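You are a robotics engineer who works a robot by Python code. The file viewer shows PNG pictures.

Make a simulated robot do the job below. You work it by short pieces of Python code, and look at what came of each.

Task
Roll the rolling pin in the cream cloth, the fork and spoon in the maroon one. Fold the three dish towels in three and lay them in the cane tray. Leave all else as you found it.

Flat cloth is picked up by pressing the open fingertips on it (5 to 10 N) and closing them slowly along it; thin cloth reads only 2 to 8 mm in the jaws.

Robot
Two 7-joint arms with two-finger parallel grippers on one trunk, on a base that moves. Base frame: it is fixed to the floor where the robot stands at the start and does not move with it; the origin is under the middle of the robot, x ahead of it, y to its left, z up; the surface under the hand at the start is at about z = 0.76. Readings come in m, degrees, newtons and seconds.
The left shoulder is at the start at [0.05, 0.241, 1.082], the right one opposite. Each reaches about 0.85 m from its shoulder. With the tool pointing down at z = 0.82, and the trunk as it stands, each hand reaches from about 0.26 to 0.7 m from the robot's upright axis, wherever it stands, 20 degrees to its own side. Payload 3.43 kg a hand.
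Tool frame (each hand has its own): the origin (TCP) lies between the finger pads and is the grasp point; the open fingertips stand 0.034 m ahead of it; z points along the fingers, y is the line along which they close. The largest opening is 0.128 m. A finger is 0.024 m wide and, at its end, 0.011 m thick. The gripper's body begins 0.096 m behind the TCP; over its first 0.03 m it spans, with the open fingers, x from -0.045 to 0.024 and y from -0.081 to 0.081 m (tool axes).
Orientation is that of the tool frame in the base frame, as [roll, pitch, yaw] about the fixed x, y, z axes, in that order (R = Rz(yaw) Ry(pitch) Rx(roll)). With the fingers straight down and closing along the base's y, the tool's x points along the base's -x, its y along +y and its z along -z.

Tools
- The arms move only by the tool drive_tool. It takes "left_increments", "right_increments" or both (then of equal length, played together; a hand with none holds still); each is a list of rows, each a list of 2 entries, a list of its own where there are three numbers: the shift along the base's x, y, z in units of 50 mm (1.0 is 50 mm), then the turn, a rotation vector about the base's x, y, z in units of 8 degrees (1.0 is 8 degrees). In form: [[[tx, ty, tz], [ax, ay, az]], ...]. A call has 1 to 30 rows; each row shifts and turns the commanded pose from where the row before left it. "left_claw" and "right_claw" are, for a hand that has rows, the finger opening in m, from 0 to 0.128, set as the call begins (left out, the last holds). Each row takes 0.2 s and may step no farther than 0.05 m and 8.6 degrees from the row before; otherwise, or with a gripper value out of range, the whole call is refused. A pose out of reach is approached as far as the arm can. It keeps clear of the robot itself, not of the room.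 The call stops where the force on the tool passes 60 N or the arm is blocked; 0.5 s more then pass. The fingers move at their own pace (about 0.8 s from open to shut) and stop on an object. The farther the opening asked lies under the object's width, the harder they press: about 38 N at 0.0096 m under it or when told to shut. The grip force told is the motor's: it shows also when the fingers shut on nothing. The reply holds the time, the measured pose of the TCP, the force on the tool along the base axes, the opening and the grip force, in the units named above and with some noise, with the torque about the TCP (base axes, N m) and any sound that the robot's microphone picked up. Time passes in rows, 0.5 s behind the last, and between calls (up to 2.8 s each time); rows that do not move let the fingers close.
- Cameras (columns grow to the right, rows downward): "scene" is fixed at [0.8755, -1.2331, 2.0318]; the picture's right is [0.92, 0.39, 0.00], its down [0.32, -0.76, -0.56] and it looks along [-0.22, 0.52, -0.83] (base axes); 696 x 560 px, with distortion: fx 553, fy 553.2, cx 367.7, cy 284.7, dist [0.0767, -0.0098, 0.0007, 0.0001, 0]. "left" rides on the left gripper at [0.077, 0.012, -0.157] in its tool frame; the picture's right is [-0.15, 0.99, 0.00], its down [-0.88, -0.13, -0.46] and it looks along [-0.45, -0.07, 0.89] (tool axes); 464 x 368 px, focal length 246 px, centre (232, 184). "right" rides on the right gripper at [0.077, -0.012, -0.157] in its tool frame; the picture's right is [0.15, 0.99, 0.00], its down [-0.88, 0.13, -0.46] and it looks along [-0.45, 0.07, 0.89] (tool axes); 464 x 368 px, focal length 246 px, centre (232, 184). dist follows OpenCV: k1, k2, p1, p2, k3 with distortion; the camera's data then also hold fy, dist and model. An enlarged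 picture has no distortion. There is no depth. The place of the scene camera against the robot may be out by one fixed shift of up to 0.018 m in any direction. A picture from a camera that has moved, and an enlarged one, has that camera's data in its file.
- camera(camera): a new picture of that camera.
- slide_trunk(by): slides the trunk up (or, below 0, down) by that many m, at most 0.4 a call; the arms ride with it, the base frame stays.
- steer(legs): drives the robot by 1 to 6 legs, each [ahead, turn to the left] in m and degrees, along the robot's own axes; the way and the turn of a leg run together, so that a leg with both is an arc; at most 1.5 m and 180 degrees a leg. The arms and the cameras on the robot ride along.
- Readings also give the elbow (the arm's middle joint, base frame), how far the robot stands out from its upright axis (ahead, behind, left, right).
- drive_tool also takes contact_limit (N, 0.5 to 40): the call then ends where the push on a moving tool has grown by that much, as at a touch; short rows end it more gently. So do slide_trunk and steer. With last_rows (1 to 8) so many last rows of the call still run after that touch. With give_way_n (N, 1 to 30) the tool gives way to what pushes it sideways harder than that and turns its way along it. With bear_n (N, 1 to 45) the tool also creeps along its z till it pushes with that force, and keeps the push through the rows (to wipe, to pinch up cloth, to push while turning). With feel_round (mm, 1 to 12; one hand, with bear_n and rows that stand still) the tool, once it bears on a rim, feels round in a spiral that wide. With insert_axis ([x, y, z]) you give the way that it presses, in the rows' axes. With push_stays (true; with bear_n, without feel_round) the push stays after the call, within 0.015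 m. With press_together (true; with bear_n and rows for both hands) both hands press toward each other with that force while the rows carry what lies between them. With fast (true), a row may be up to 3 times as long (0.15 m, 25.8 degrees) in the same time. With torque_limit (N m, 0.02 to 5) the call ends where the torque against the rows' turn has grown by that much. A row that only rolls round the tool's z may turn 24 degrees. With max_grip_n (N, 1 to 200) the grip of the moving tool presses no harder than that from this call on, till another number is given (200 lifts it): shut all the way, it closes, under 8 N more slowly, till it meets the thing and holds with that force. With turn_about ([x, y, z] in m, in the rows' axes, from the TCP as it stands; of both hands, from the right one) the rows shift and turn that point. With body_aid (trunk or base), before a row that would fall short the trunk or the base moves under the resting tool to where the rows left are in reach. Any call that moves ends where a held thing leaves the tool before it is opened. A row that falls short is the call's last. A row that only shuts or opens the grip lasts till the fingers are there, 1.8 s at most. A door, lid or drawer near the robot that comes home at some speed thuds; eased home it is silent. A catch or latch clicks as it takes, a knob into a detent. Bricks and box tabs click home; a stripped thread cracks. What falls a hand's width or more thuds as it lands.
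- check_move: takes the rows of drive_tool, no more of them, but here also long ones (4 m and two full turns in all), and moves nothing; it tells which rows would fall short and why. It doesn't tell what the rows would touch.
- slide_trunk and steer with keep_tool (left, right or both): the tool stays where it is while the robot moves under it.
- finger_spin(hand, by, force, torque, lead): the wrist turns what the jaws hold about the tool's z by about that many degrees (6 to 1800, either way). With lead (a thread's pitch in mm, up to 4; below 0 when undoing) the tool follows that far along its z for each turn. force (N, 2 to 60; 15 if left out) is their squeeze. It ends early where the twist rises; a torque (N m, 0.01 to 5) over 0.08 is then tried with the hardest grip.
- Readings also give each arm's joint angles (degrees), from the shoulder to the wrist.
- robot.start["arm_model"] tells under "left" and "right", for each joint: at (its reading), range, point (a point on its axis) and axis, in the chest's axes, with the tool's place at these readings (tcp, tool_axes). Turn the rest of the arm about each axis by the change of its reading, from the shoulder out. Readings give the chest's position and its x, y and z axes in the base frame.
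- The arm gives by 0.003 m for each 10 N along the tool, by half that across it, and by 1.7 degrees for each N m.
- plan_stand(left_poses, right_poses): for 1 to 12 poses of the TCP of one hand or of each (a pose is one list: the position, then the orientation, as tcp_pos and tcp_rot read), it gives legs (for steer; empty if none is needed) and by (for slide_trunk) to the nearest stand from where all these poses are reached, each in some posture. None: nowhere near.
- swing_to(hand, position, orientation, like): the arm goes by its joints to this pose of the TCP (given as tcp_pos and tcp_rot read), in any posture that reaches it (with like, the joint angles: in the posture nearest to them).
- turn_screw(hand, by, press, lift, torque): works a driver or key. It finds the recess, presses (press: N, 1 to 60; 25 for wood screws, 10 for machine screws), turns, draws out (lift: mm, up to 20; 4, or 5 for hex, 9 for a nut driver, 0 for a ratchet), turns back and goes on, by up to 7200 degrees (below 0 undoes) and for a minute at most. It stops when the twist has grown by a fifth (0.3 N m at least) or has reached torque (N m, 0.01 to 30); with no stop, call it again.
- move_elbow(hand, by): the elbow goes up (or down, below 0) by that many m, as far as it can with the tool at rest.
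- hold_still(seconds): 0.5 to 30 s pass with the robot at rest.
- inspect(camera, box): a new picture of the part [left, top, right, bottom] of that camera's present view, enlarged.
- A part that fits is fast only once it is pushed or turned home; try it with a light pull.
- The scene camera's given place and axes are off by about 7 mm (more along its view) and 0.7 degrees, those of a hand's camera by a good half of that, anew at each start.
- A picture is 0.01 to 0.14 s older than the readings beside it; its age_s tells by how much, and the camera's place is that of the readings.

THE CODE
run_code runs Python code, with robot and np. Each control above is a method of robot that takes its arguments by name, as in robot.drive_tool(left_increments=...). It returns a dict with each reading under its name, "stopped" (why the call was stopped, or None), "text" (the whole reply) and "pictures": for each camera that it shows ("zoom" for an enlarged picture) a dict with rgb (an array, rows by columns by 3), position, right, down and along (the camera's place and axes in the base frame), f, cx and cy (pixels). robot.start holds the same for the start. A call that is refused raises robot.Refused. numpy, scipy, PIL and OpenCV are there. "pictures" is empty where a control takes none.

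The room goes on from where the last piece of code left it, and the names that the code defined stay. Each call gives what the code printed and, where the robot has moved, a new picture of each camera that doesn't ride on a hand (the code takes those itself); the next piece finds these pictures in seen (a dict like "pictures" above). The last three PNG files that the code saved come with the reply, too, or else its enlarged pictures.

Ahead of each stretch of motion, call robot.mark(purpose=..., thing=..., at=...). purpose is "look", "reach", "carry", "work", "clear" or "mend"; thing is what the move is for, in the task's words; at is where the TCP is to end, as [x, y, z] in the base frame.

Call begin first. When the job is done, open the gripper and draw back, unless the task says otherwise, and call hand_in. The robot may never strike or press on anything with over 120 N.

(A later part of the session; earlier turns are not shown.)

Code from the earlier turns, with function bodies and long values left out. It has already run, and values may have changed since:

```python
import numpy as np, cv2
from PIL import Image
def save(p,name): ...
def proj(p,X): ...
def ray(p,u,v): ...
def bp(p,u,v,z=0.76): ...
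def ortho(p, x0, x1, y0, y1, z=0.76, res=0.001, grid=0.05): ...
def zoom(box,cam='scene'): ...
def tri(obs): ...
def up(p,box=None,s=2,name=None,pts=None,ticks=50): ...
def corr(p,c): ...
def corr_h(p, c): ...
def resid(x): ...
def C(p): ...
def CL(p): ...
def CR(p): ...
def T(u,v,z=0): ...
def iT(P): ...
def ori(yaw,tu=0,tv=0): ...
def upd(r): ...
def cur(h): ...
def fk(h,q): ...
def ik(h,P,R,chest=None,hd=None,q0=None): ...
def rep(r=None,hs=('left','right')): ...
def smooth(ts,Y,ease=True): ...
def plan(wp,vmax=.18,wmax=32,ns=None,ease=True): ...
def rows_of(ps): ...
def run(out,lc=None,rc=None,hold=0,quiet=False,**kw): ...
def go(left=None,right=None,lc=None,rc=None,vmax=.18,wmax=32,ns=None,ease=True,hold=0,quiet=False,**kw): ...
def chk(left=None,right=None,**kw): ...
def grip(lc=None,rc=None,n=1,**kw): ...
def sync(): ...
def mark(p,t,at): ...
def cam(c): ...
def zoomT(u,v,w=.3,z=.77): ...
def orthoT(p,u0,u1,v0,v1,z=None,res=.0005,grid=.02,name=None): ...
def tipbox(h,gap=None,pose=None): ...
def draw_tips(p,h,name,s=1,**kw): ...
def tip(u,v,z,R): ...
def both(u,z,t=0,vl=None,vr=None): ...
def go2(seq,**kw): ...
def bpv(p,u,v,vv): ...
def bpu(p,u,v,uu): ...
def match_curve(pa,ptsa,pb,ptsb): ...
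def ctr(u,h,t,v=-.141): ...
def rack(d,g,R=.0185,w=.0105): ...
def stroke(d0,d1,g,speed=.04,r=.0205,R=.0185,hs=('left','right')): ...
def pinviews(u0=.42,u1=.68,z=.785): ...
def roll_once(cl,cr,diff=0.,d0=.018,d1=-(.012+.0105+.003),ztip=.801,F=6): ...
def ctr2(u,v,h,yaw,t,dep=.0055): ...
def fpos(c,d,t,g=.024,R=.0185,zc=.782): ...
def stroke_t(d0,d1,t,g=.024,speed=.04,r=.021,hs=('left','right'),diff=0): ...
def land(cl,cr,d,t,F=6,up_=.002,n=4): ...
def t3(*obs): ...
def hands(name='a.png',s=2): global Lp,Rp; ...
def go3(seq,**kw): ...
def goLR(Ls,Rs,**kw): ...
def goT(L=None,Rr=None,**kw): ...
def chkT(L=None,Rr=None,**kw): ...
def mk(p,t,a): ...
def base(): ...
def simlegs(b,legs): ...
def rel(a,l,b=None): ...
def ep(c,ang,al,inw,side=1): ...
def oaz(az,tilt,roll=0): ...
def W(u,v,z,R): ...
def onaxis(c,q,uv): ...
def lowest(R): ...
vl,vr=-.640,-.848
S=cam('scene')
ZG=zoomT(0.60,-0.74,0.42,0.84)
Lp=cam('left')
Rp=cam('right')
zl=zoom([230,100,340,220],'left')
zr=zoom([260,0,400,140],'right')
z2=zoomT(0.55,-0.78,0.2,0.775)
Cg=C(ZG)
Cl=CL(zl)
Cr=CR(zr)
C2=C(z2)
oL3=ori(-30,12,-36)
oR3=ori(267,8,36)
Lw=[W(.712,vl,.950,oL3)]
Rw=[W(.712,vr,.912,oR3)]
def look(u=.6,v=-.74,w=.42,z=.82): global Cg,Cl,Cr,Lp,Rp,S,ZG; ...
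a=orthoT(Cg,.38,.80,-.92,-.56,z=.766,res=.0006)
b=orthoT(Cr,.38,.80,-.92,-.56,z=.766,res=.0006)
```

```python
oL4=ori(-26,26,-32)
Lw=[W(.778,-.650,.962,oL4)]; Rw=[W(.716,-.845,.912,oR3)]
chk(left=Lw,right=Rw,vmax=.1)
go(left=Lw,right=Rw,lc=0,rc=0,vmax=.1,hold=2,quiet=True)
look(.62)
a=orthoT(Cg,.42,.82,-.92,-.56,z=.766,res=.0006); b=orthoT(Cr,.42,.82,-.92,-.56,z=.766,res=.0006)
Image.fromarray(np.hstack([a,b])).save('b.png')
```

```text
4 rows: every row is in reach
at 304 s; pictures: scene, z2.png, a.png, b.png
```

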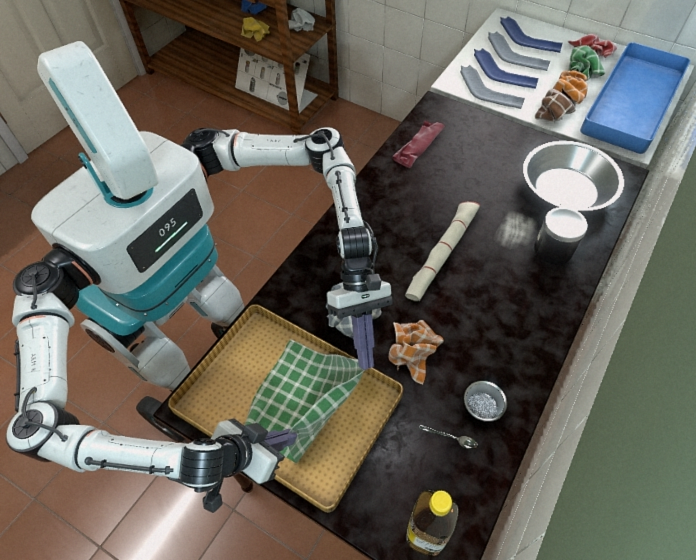

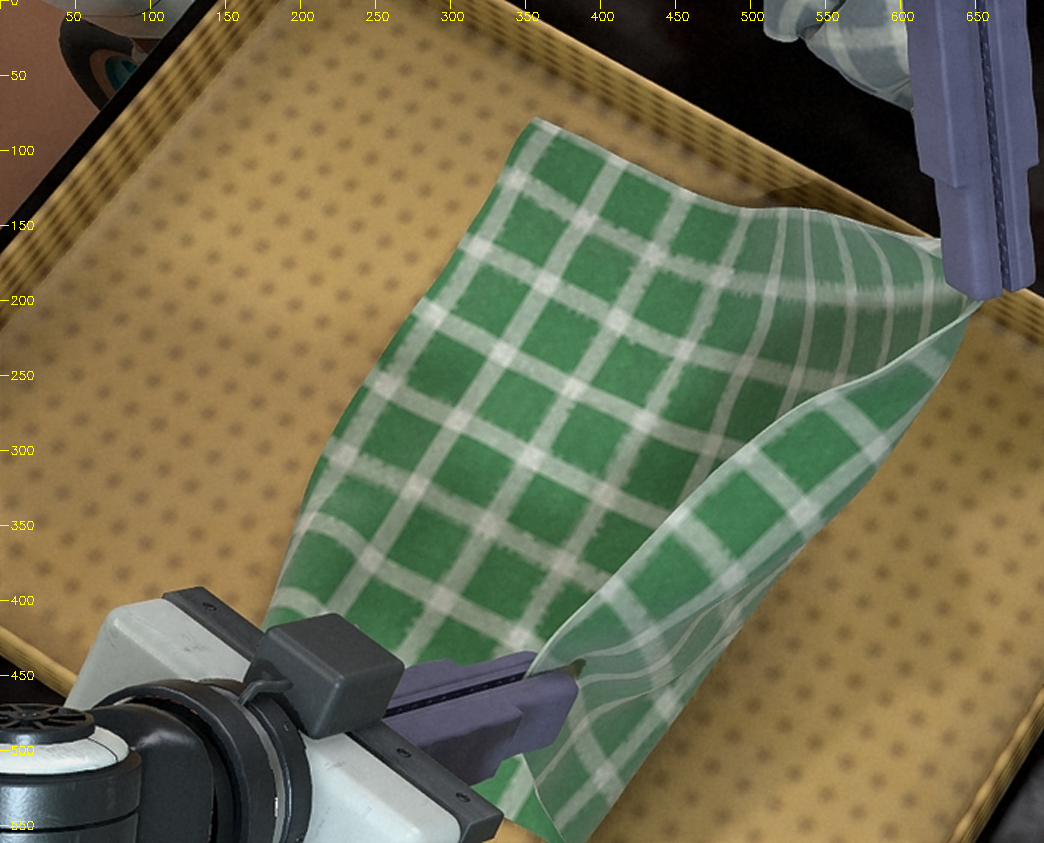

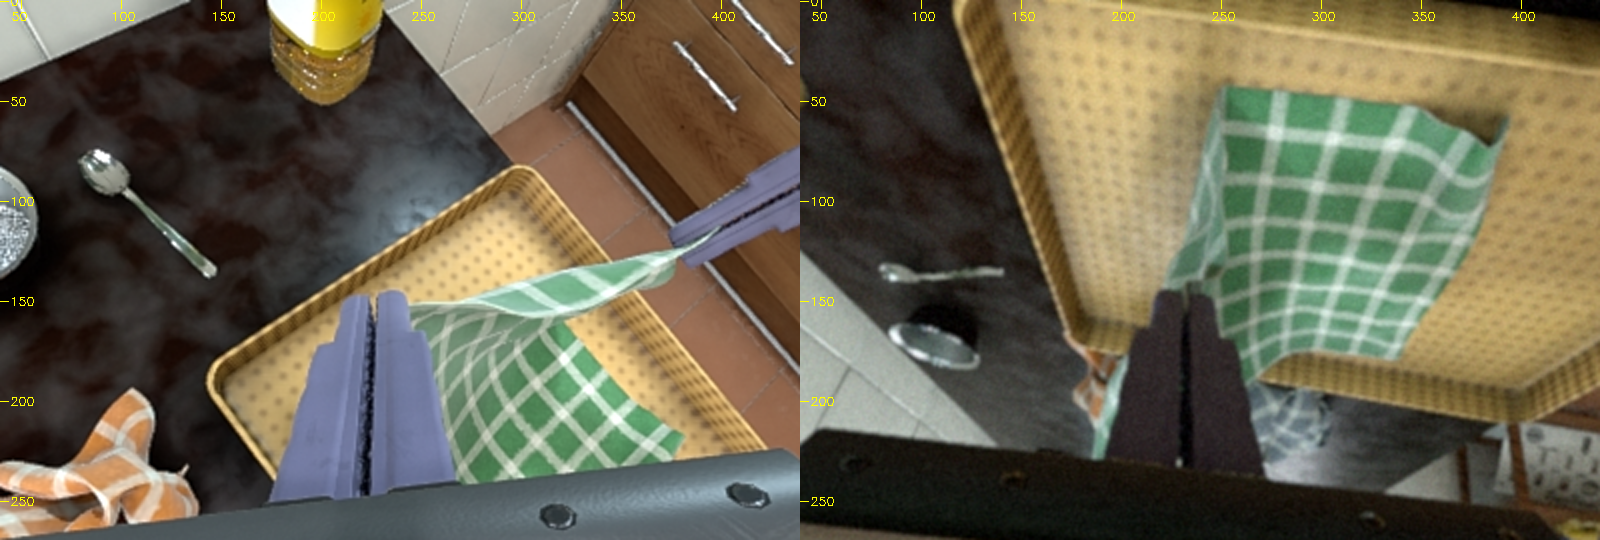

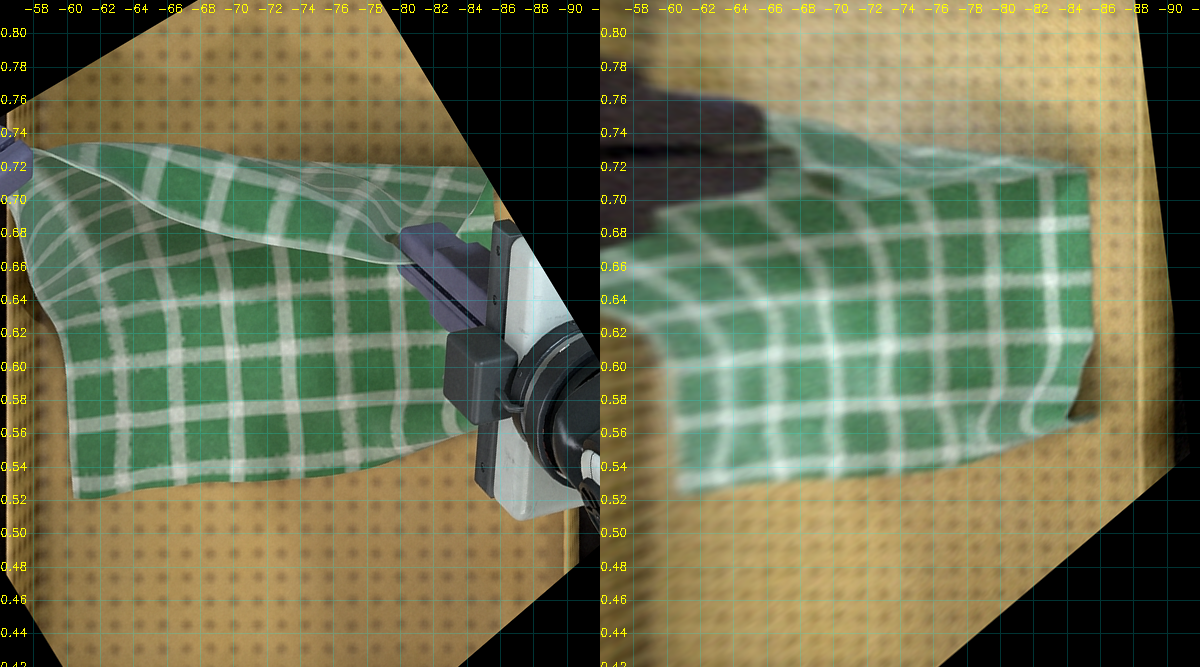

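```python
oL5=ori(-34,6,-40); oR5=ori(267,4,38)
Lw=[W(.68,-.640,.965,ori(-30,14,-36)),W(.58,-.636,.958,oL5),W(.508,-.637,.922,oL5)]
Rw=[W(.675,-.845,.935,oR3),W(.595,-.844,.935,oR5),W(.53,-.845,.898,oR5)]
chk(left=Lw,right=Rw,vmax=.13)
mark('work','green dish towel',Rw[-1][0])
go(left=Lw,right=Rw,lc=0,rc=0,vmax=.13,hold=2,quiet=True)
look(.58)
a=orthoT(Cg,.42,.72,-.92,-.56,z=.775,res=.0006); b=orthoT(Cr,.42,.72,-.92,-.56,z=.775,res=.0006)
Image.fromarray(np.hstack([a,b])).save('b.png')
```

```text
11 rows: every row is in reach
at 307 s; pictures: scene, z2.png, a.png, b.png
```

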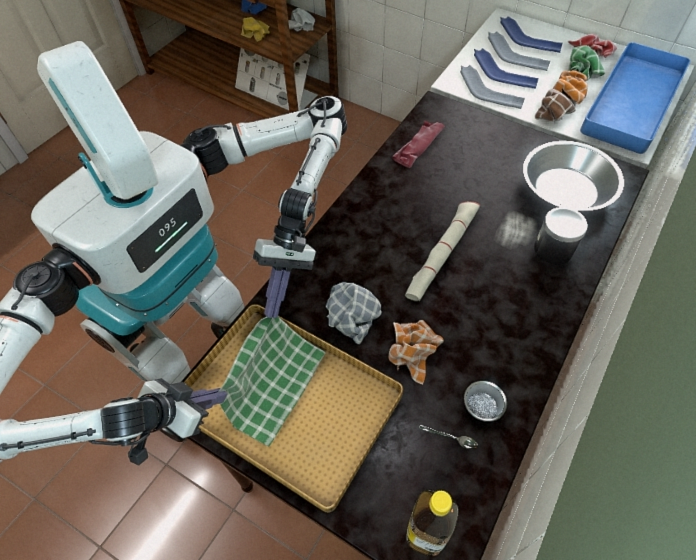

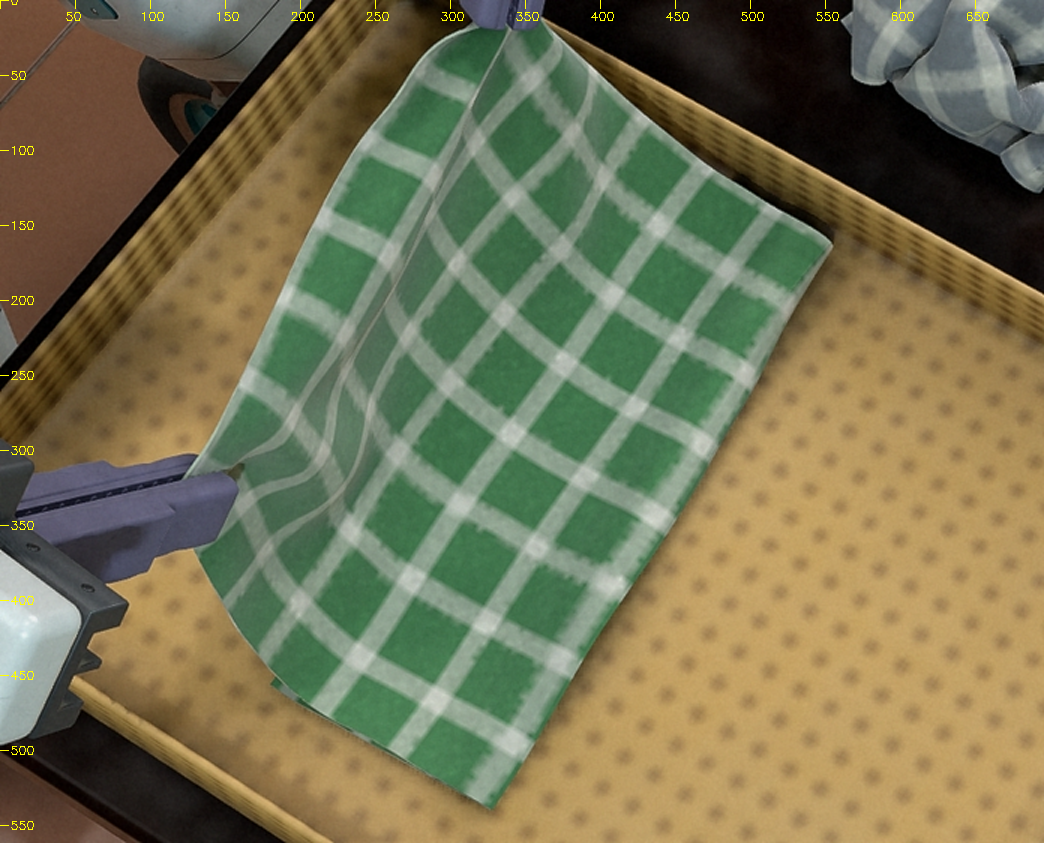

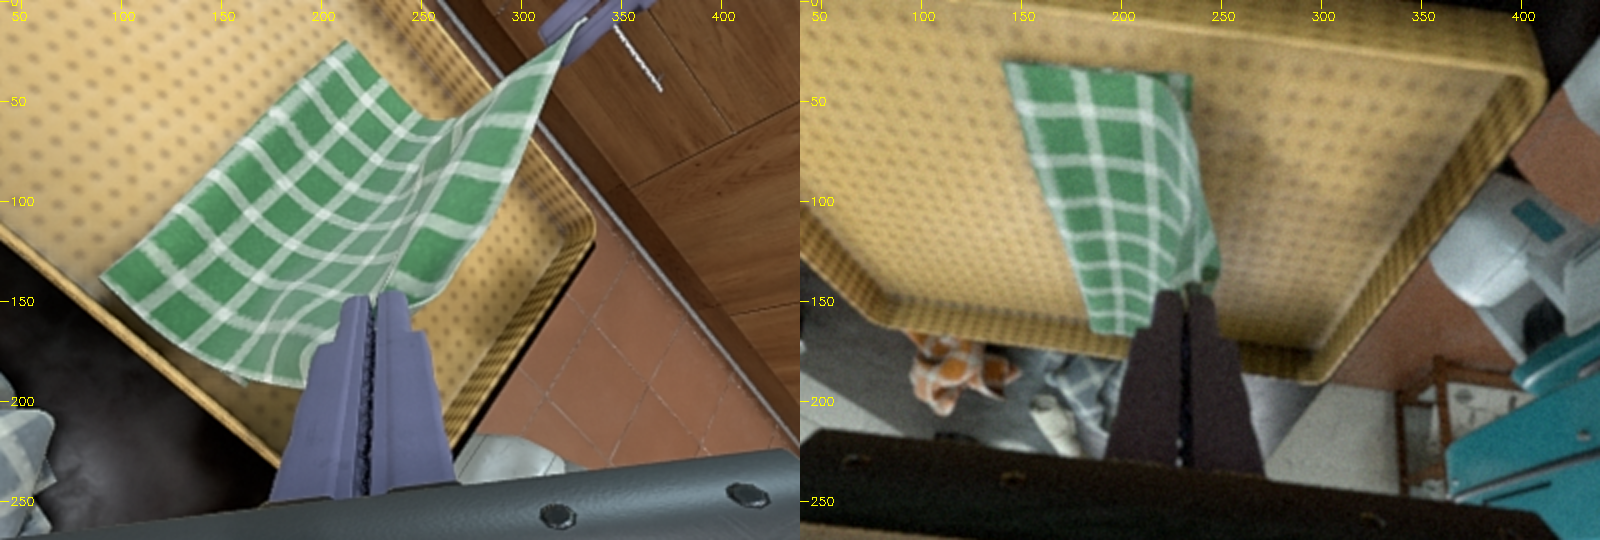

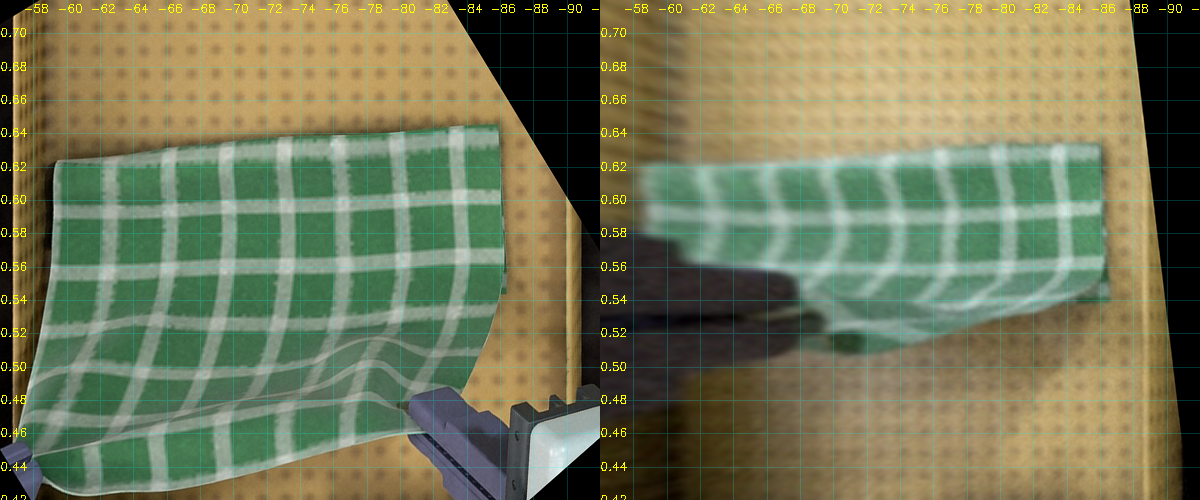

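```python
oL6=ori(-27,-4,-35); oR6=ori(269,-10,32); oL7=ori(-18,-16,-28); oR7=ori(270,-30,20)
Lw=[W(.512,-.635,.878,oL5),W(.556,-.633,.864,oL6),W(.600,-.630,.836,ori(-22,-11,-31)),W(.620,-.629,.801,oL7)]
Rw=[W(.530,-.847,.856,oR5),W(.565,-.847,.846,oR6),W(.600,-.845,.824,ori(270,-21,25)),W(.617,-.844,.797,oR7)]
chk(left=Lw,right=Rw,vmax=.1)
print(lowest(oL7),lowest(oR7))
mark('work','green dish towel',Rw[-1][0])
go(left=Lw,right=Rw,lc=0,rc=0,vmax=.1,hold=1)
look(.58,w=.36)
a=orthoT(Cg,.42,.72,-.92,-.56,z=.78,res=.0006); b=orthoT(Cr,.42,.72,-.92,-.56,z=.78,res=.0006)
Image.fromarray(np.hstack([a,b])).save('b.png')
```

```text
10 rows: every row is in reach
[0.076 0.119 0.065] [ 0.132 -0.058  0.058]
left uvz [ 0.6292 -0.6132  0.8257] x [ 0.93 -0.34 -0.11] z [-0.26 -0.46 -0.85] F [ 1.2 -1.4 -1.3] gap 0.0022 gf 37.6 q [88.3, 21.3, -97.4, 65.0, 124.0, -75.7, -160.4]
right uvz [ 0.6332 -0.8543  0.8249] x [-0.09 -0.94 -0.32] z [-0.49  0.32 -0.81] F [ 1.  -0.6  0.8] gap 0.0018 gf 38.2 q [85.2, 22.8, -93.6, 38.5, 118.9, -106.5, -72.5]
t 309.5 ["left joints allow a turn about the tool's z of: [10.0, -350.0]", "right joints allow a turn about the tool's z of: [250.0, -100.0]"]
at 310 s; pictures: scene, z2.png, a.png, b.png
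```

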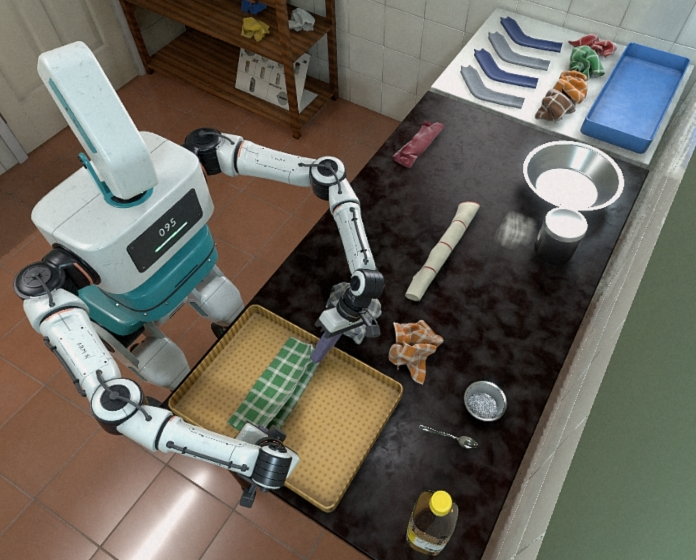

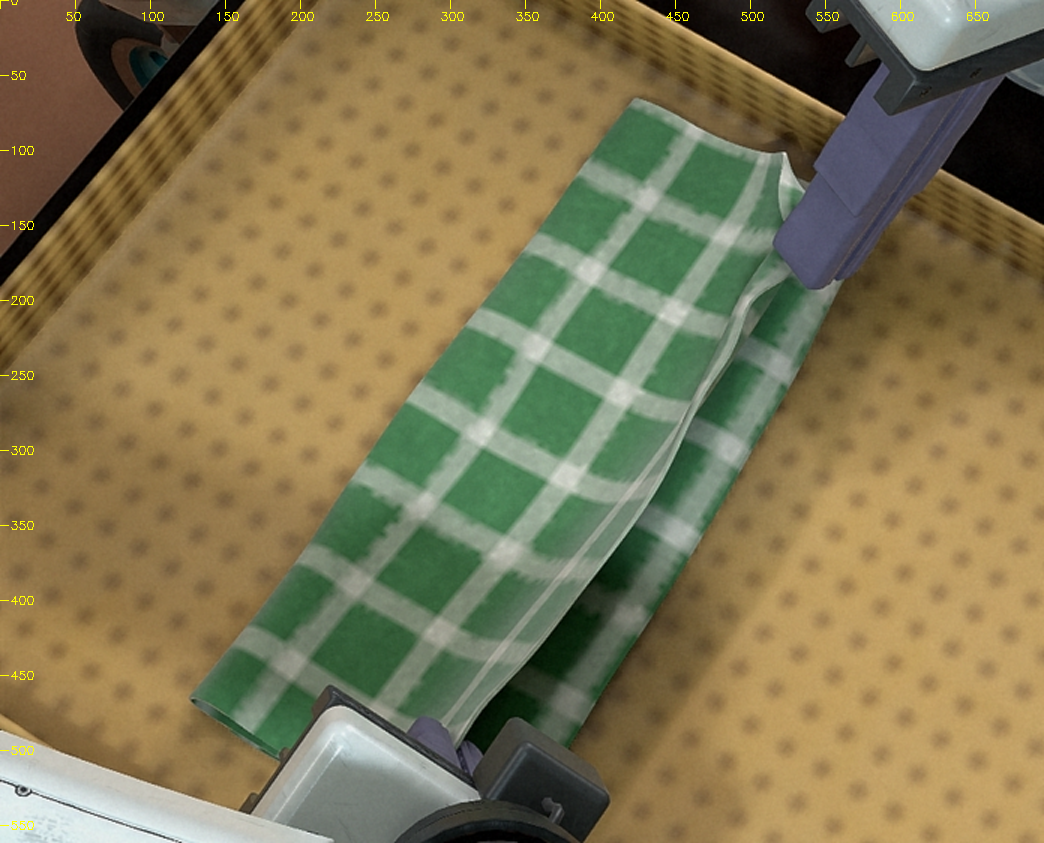

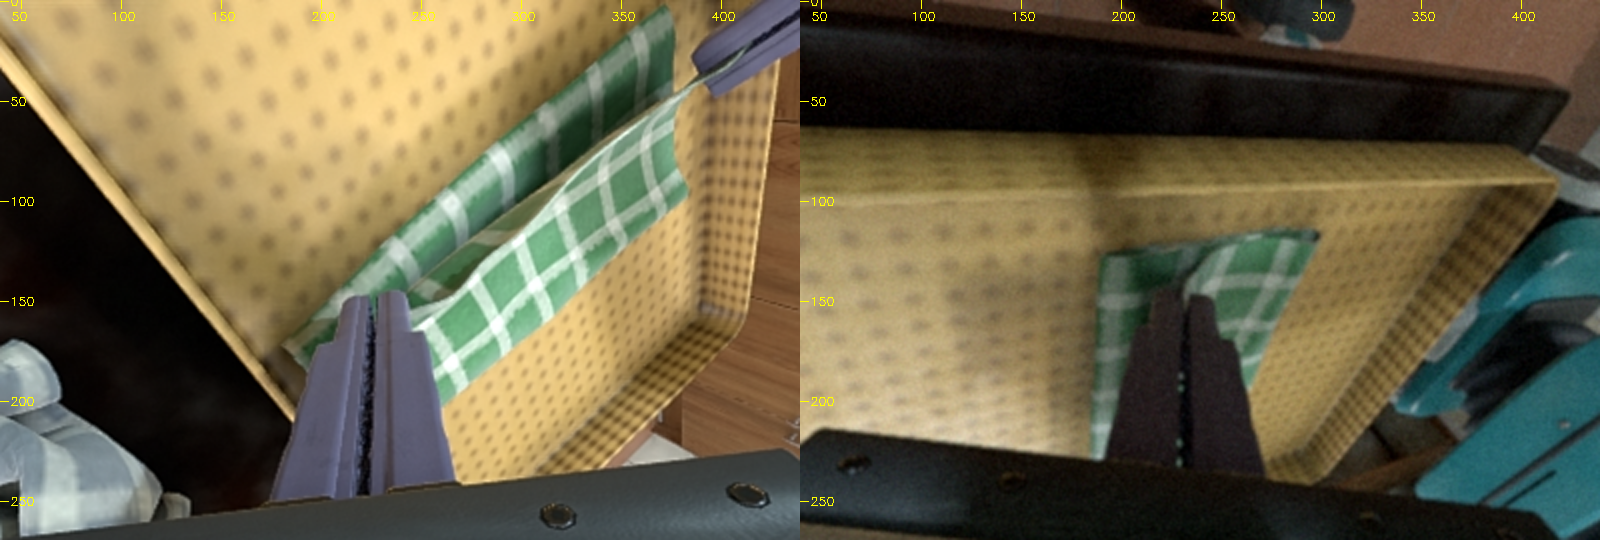

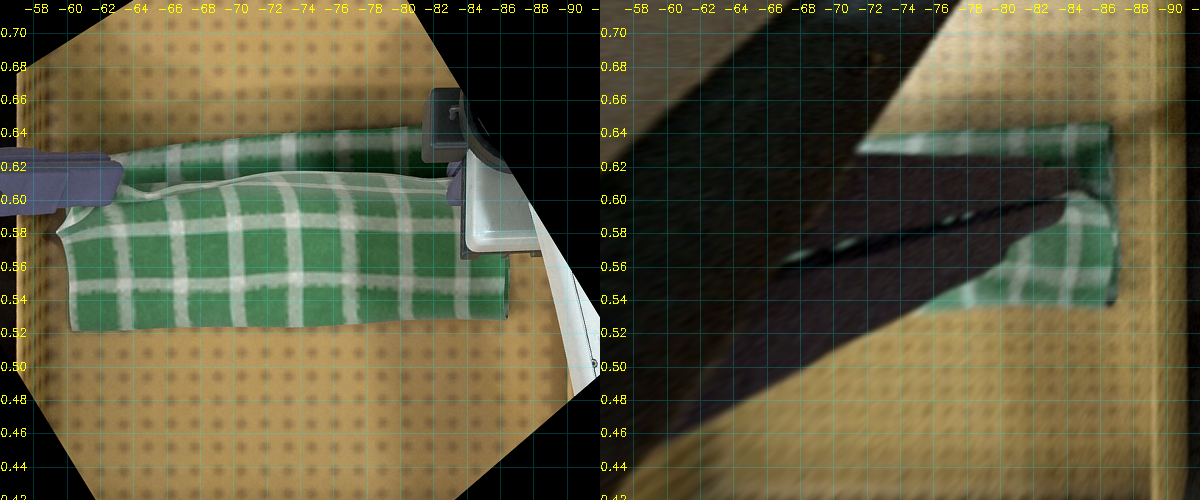

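```python
Lw=[W(.565,-.632,.862,oL6),W(.497,-.634,.868,oL5),W(.545,-.632,.862,oL6),W(.592,-.629,.830,ori(-22,-11,-31)),W(.612,-.628,.797,oL7)]
Rw=[W(.580,-.846,.848,oR6),W(.528,-.847,.853,oR5),W(.565,-.847,.848,oR6),W(.603,-.845,.822,ori(270,-21,25)),W(.622,-.844,.795,oR7)]
chk(left=Lw,right=Rw,vmax=.12)
mark('mend','green dish towel',Rw[-1][0])
go(left=Lw,right=Rw,lc=0,rc=0,vmax=.12,hold=1,quiet=True)
look(.58,w=.36)
a=orthoT(Cg,.42,.72,-.92,-.56,z=.78,res=.0006); b=orthoT(Cl,.42,.72,-.92,-.56,z=.78,res=.0006)
Image.fromarray(np.hstack([a,b])).save('b.png')
```

```text
14 rows: every row is in reach
at 313 s; pictures: scene, z2.png, a.png, b.png
```

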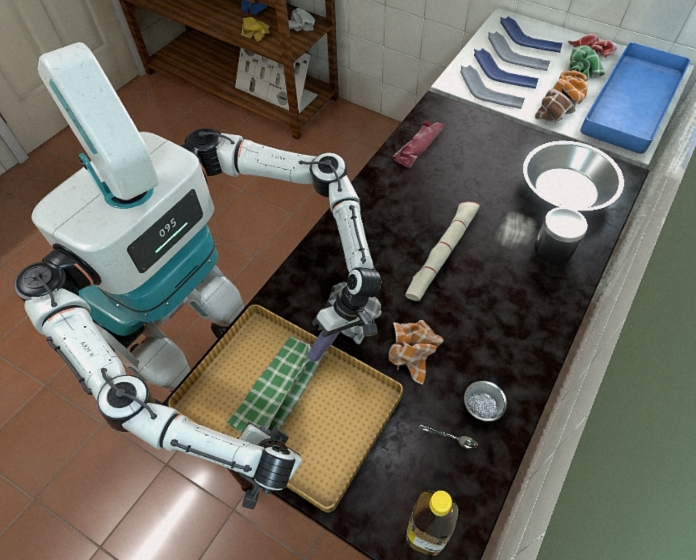

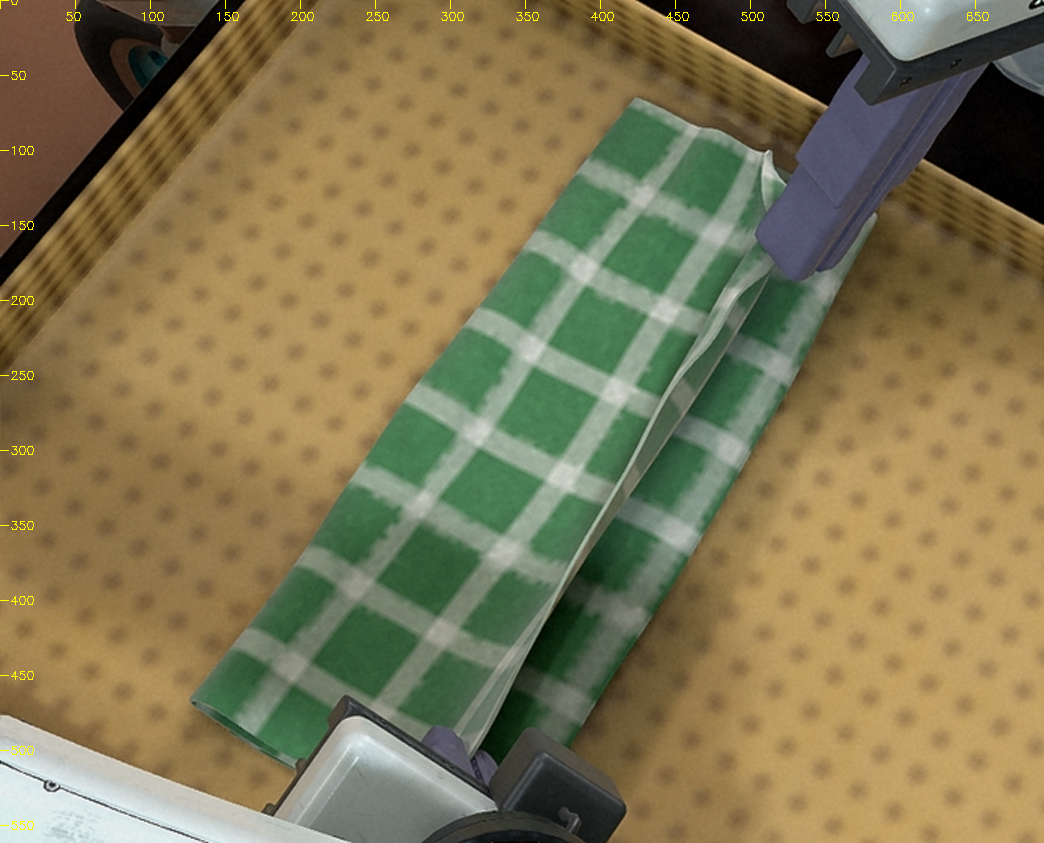

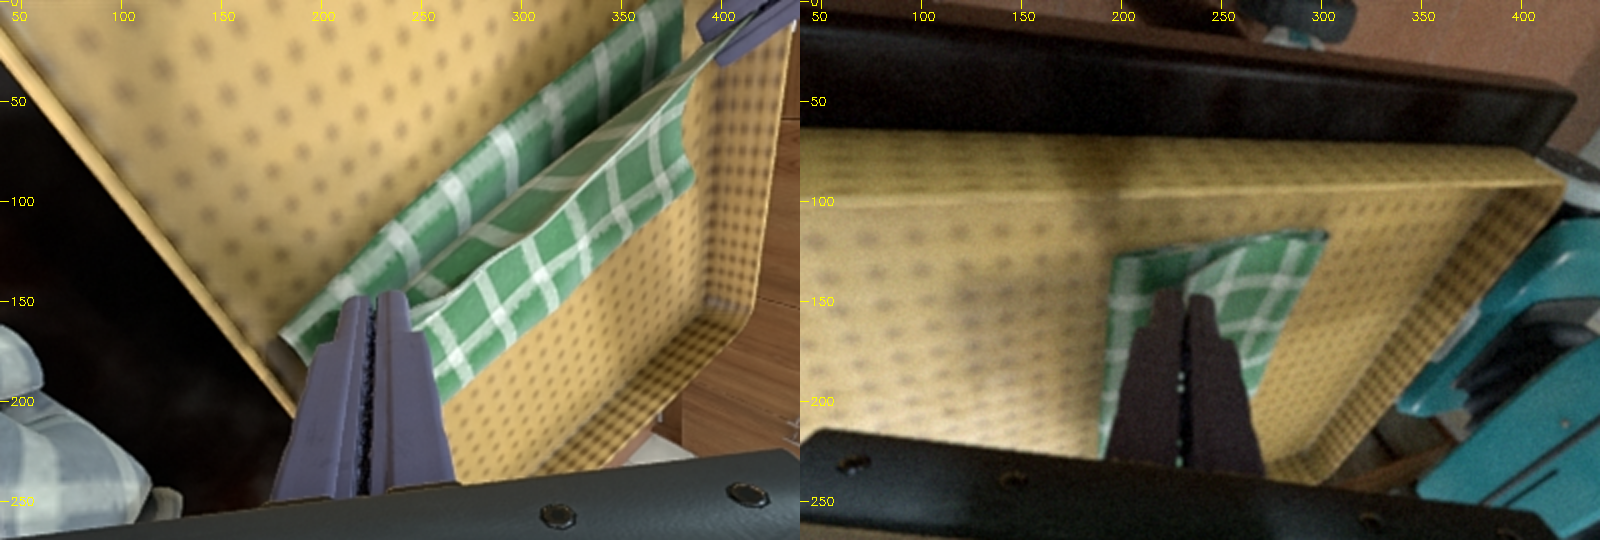

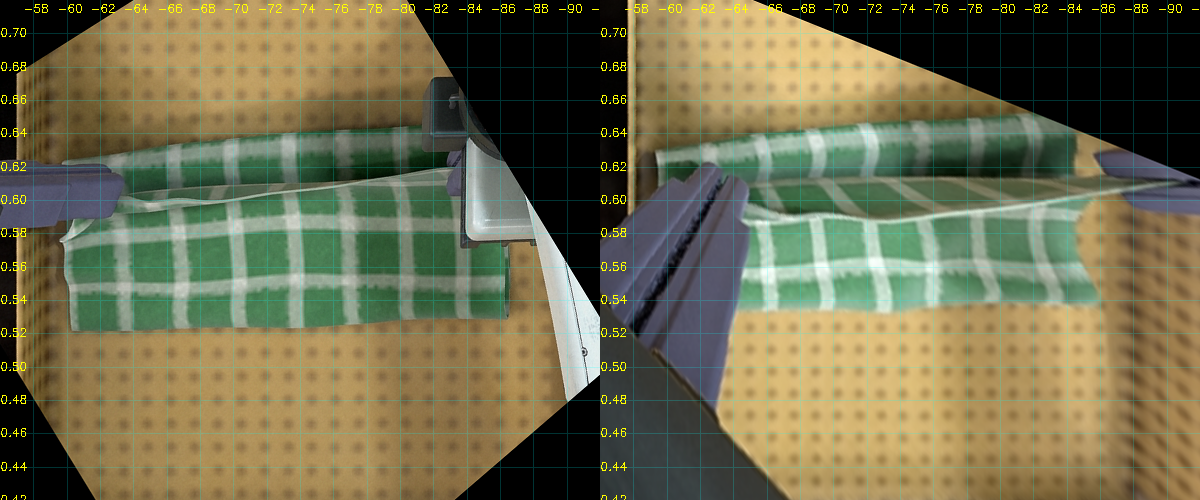

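```python
oL8=ori(-16,-20,-26); oR8=ori(270,-31,20)
Lw=[W(.640,-.625,.791,oL8)]; Rw=[W(.636,-.843,.792,oR8)]
chk(left=Lw,right=Rw,vmax=.08)
mark('work','green dish towel',Rw[-1][0])
go(left=Lw,right=Rw,lc=0,rc=0,ns=[3],quiet=True)
Lw=[W(.641,-.625,.792,oL8),W(.655,-.612,.815,ori(-14,-12,-22)),W(.66,-.59,.87,ori(-5,3,-12))]
Rw=[W(.637,-.843,.796,oR8),W(.672,-.846,.800,ori(270,-20,20)),W(.685,-.855,.86,ori(268,0,18))]
mark('clear','green dish towel',Rw[-1][0])
go(left=Lw,right=Rw,lc=.028,rc=.022,ns=[2.5,2.5,3],hold=2)
look(.59,w=.36)
a=orthoT(Cg,.44,.72,-.92,-.56,z=.775,res=.0006); b=orthoT(Cr,.44,.72,-.92,-.56,z=.775,res=.0006)
Image.fromarray(np.hstack([a,b])).save('b.png')
```

```text
2 rows: every row is in reach
OFF left [-0.0056 -0.0268 -0.0848]
OFF right [-0.0338  0.0118 -0.069 ]
left uvz [ 0.6527 -0.6097  0.8184] x [ 0.93 -0.32 -0.19] z [-0.32 -0.43 -0.85] F [-0.1 -1.4 -3.5] gap 0.0281 gf 0.0 q [87.5, 13.1, -99.3, 47.9, 127.3, -83.4, -165.6]
right uvz [ 0.6512 -0.8538  0.8233] x [-0.09 -0.94 -0.33] z [-0.5   0.33 -0.8 ] F [ 0.4  0.8 -0.5] gap 0.022 gf 0.1 q [82.7, 9.0, -79.7, 10.7, 101.4, -114.7, -85.0]
t 315.8 ['right hand out of reach, approached as far as the arm can: row 3 (row 3: joint 6 at its end (1 is at the shoulder); short by 0.006 m and 1.0 degrees)', "left joints allow a turn about the tool's z of: [10.0, -350.0]", "right joints allow a turn about the tool's z of: [260.0, -90.0]"]
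at 316 s; pictures: scene, z2.png, a.png, b.png
```

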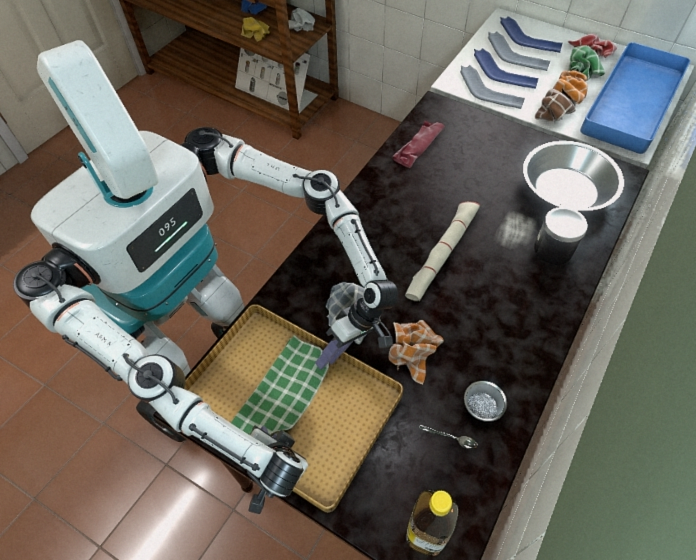

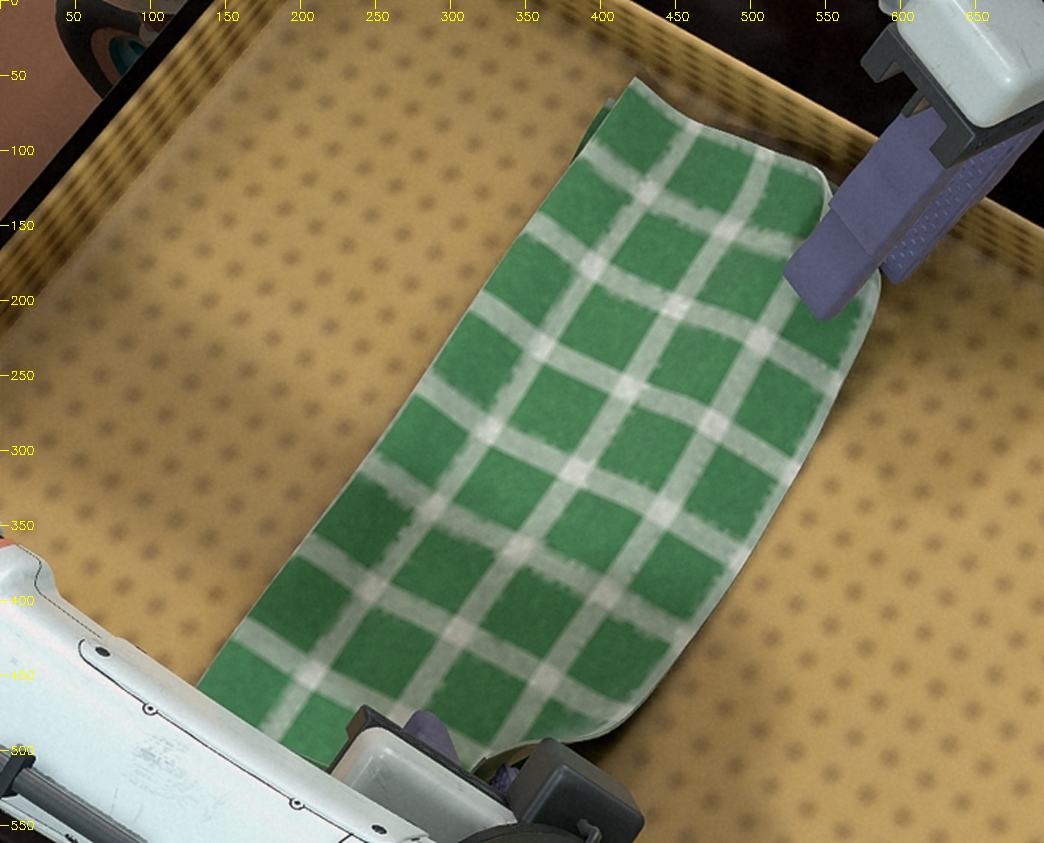

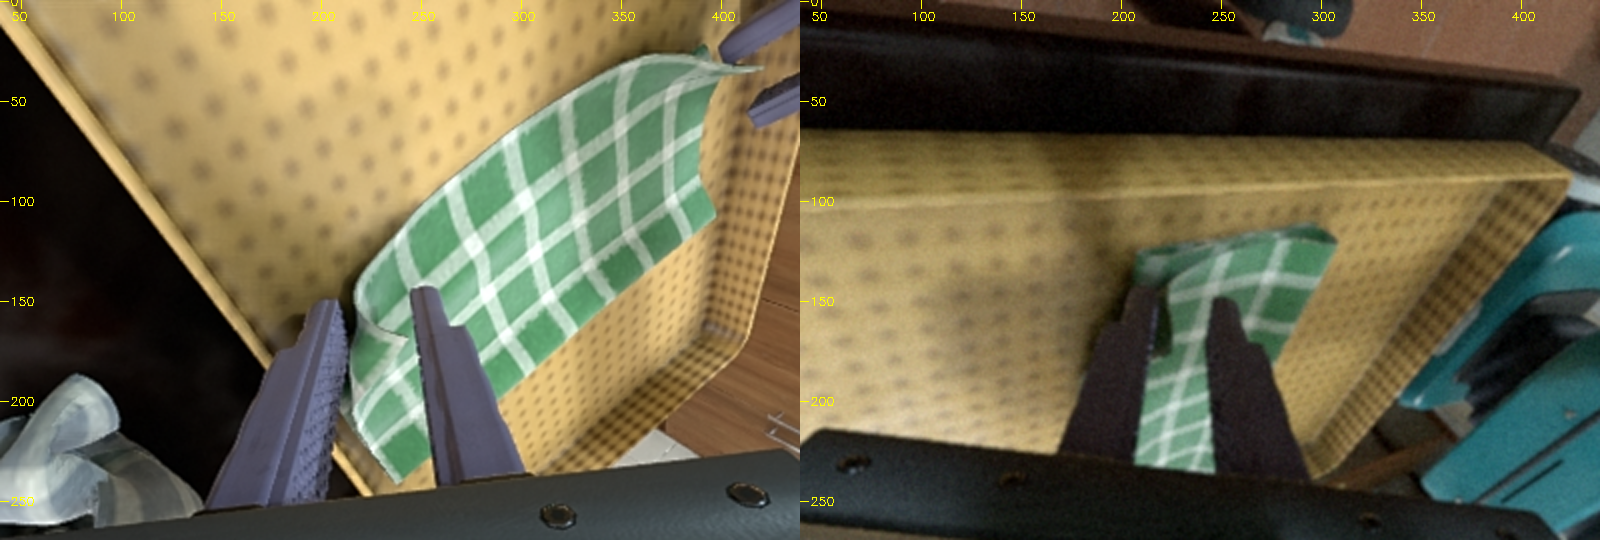

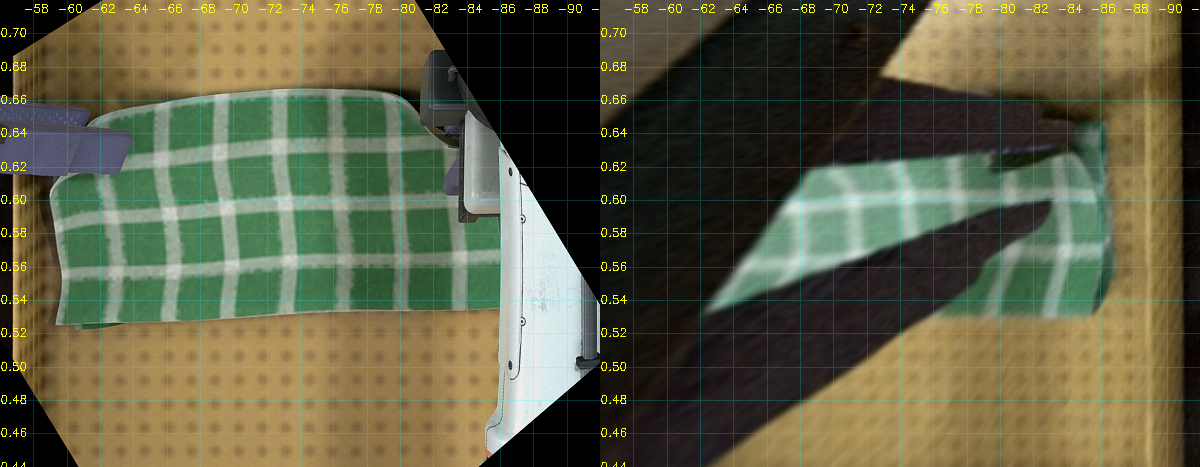

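```python
sync()
zl=zoom([190,110,290,250],'left'); up(zl,None,2,'z1.png')
zr=zoom([190,100,310,240],'right'); up(zr,None,2,'z3.png')
zl2=zoom([340,0,464,110],'left'); up(zl2,None,1.6,'z2.png');
```

```text
at 316 s; pictures: z1.png, z3.png, z2.png
```

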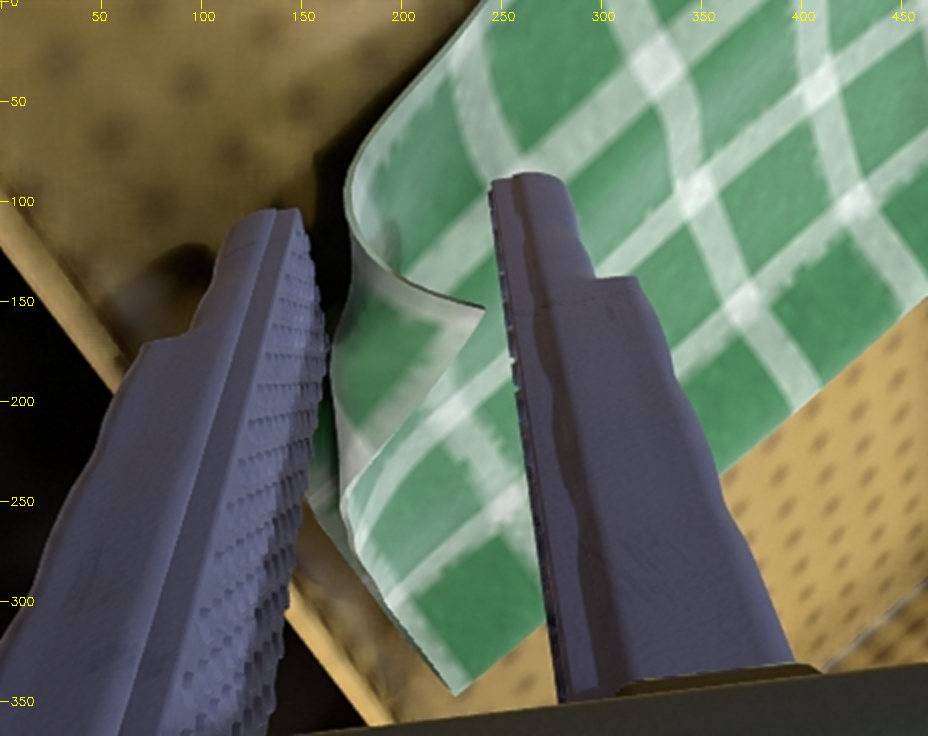

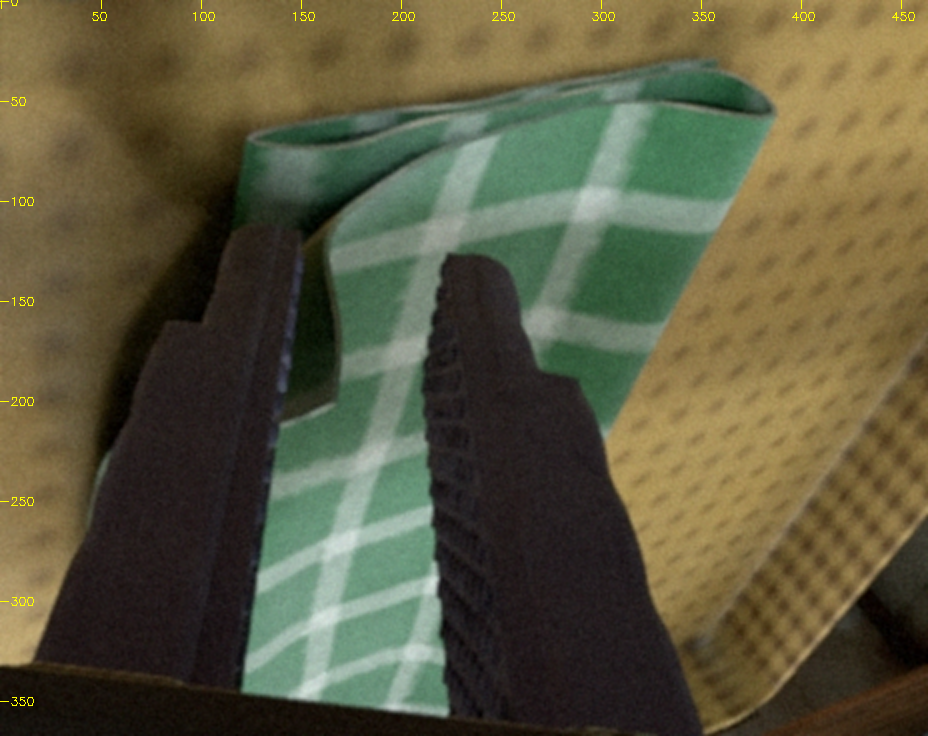

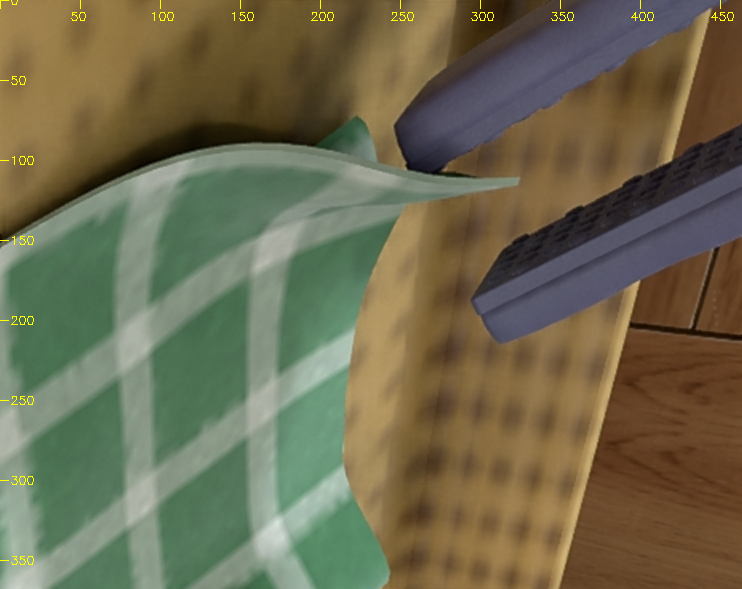

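```python
Clz=CL(zl); Crz=CR(zr); Cl2=CL(zl2)
print('R far nose',t3((Crz,123,68),(Cl2,224,73)))
print('R near nose',t3((Crz,387,55),(Cl2,243,358)))
print('R bottom hem',iT(bp(Crz,357,30,.765)))
print('R s8',t3((Crz,314,51),(Cl2,216,300)),'s9',t3((Crz,240,70),(Cl2,221,215)))
print('R corner',t3((Crz,167,202),(Cl2,324,113)))
print('L near nose',t3((Clz,228,346),(Cg,423,51)),'L bottom hem',iT(bp(Cg,406,66,.765)))
print('L s8',t3((Clz,195,297),(Cg,463,81)))
print('L far nose',iT(bp(Clz,155,252,.772)))
print('mid hem',t3((Cg,495,369),(Cl,293,64)),t3((Cg,527,313),(Cl,262,95)))
print('X s8',t3((Cg,324,286),(Cl,330,119)),t3((Cg,361,230),(Cl,310,139)))
rep()
```

```text
R far nose (array([ 0.6449, -0.8573,  0.7678]), np.float64(0.0018))
R near nose (array([ 0.5438, -0.8633,  0.7839]), np.float64(0.0005))
R bottom hem [ 0.5419 -0.8613  0.765 ]
R s8 (array([ 0.5683, -0.8593,  0.7726]), np.float64(0.0001)) s9 (array([ 0.6018, -0.8557,  0.7734]), np.float64(0.0012))
R corner (array([ 0.6446, -0.8378,  0.8093]), np.float64(0.0015))
L near nose (array([ 0.5276, -0.5954,  0.7794]), np.float64(0.0005)) L bottom hem [ 0.5189 -0.6017  0.765 ]
L s8 (array([ 0.5531, -0.5954,  0.7676]), np.float64(0.0014))
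L far nose [ 0.5956 -0.5925  0.772 ]
mid hem (array([ 0.6655, -0.7239,  0.7651]), np.float64(0.0038)) (array([ 0.658 , -0.6874,  0.7609]), np.float64(0.0009))
X s8 (array([ 0.5821, -0.7454,  0.7832]), np.float64(0.0167)) (array([ 0.5798, -0.7117,  0.786 ]), np.float64(0.0164))
left uvz [ 0.6527 -0.6097  0.8184] x [ 0.93 -0.32 -0.19] z [-0.32 -0.43 -0.85] F [-0.1 -1.4 -3.5] gap 0.0281 gf 0.0 q [87.5, 13.1, -99.3, 47.9, 127.3, -83.4, -165.6]
right uvz [ 0.6512 -0.8538  0.8233] x [-0.09 -0.94 -0.33] z [-0.5   0.33 -0.8 ] F [ 0.4  0.8 -0.5] gap 0.022 gf 0.1 q [82.7, 9.0, -79.7, 10.7, 101.4, -114.7, -85.0]
at 316 s; pictures: none, as the robot has not moved
```

```python
mark('mend','green dish towel',W(.607,-.843,.797,oR7)[0])
grip(lc=0,rc=0,n=2)
oL9=ori(-28,8,-36); oR9=ori(268,12,34)
Lw=[W(.595,-.626,.85,ori(-22,-8,-30)),W(.515,-.628,.875,oL9),W(.448,-.63,.858,oL9),W(.446,-.63,.825,oL9)]
Rw=[W(.60,-.844,.85,ori(270,-15,26)),W(.53,-.846,.875,ori(268,2,32)),W(.468,-.849,.858,oR9),W(.465,-.849,.825,oR9)]
chk(left=Lw,right=Rw,vmax=.12); print(lowest(oL9),lowest(oR9))
```

```text
left uvz [ 0.6535 -0.6092  0.8183] x [ 0.93 -0.32 -0.19] z [-0.32 -0.43 -0.85] F [-0.3 -1.4 -3.5] gap 0.0018 gf 37.5 q [87.5, 13.0, -99.3, 47.5, 127.3, -83.6, -165.8]
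right uvz [ 0.6512 -0.8538  0.8233] x [-0.09 -0.94 -0.33] z [-0.5   0.33 -0.8 ] F [ 0.2  0.5 -0.8] gap 0.0018 gf 38.5 q [82.7, 9.0, -79.8, 10.7, 101.5, -114.7, -85.0]
t 316.7 ["left joints allow a turn about the tool's z of: [10.0, -350.0]", "right joints allow a turn about the tool's z of: [260.0, -90.0]"]
12 rows: every row is in reach
[-0.015  0.151  0.049] [-0.104 -0.085  0.077]
at 317 s; pictures: scene
```

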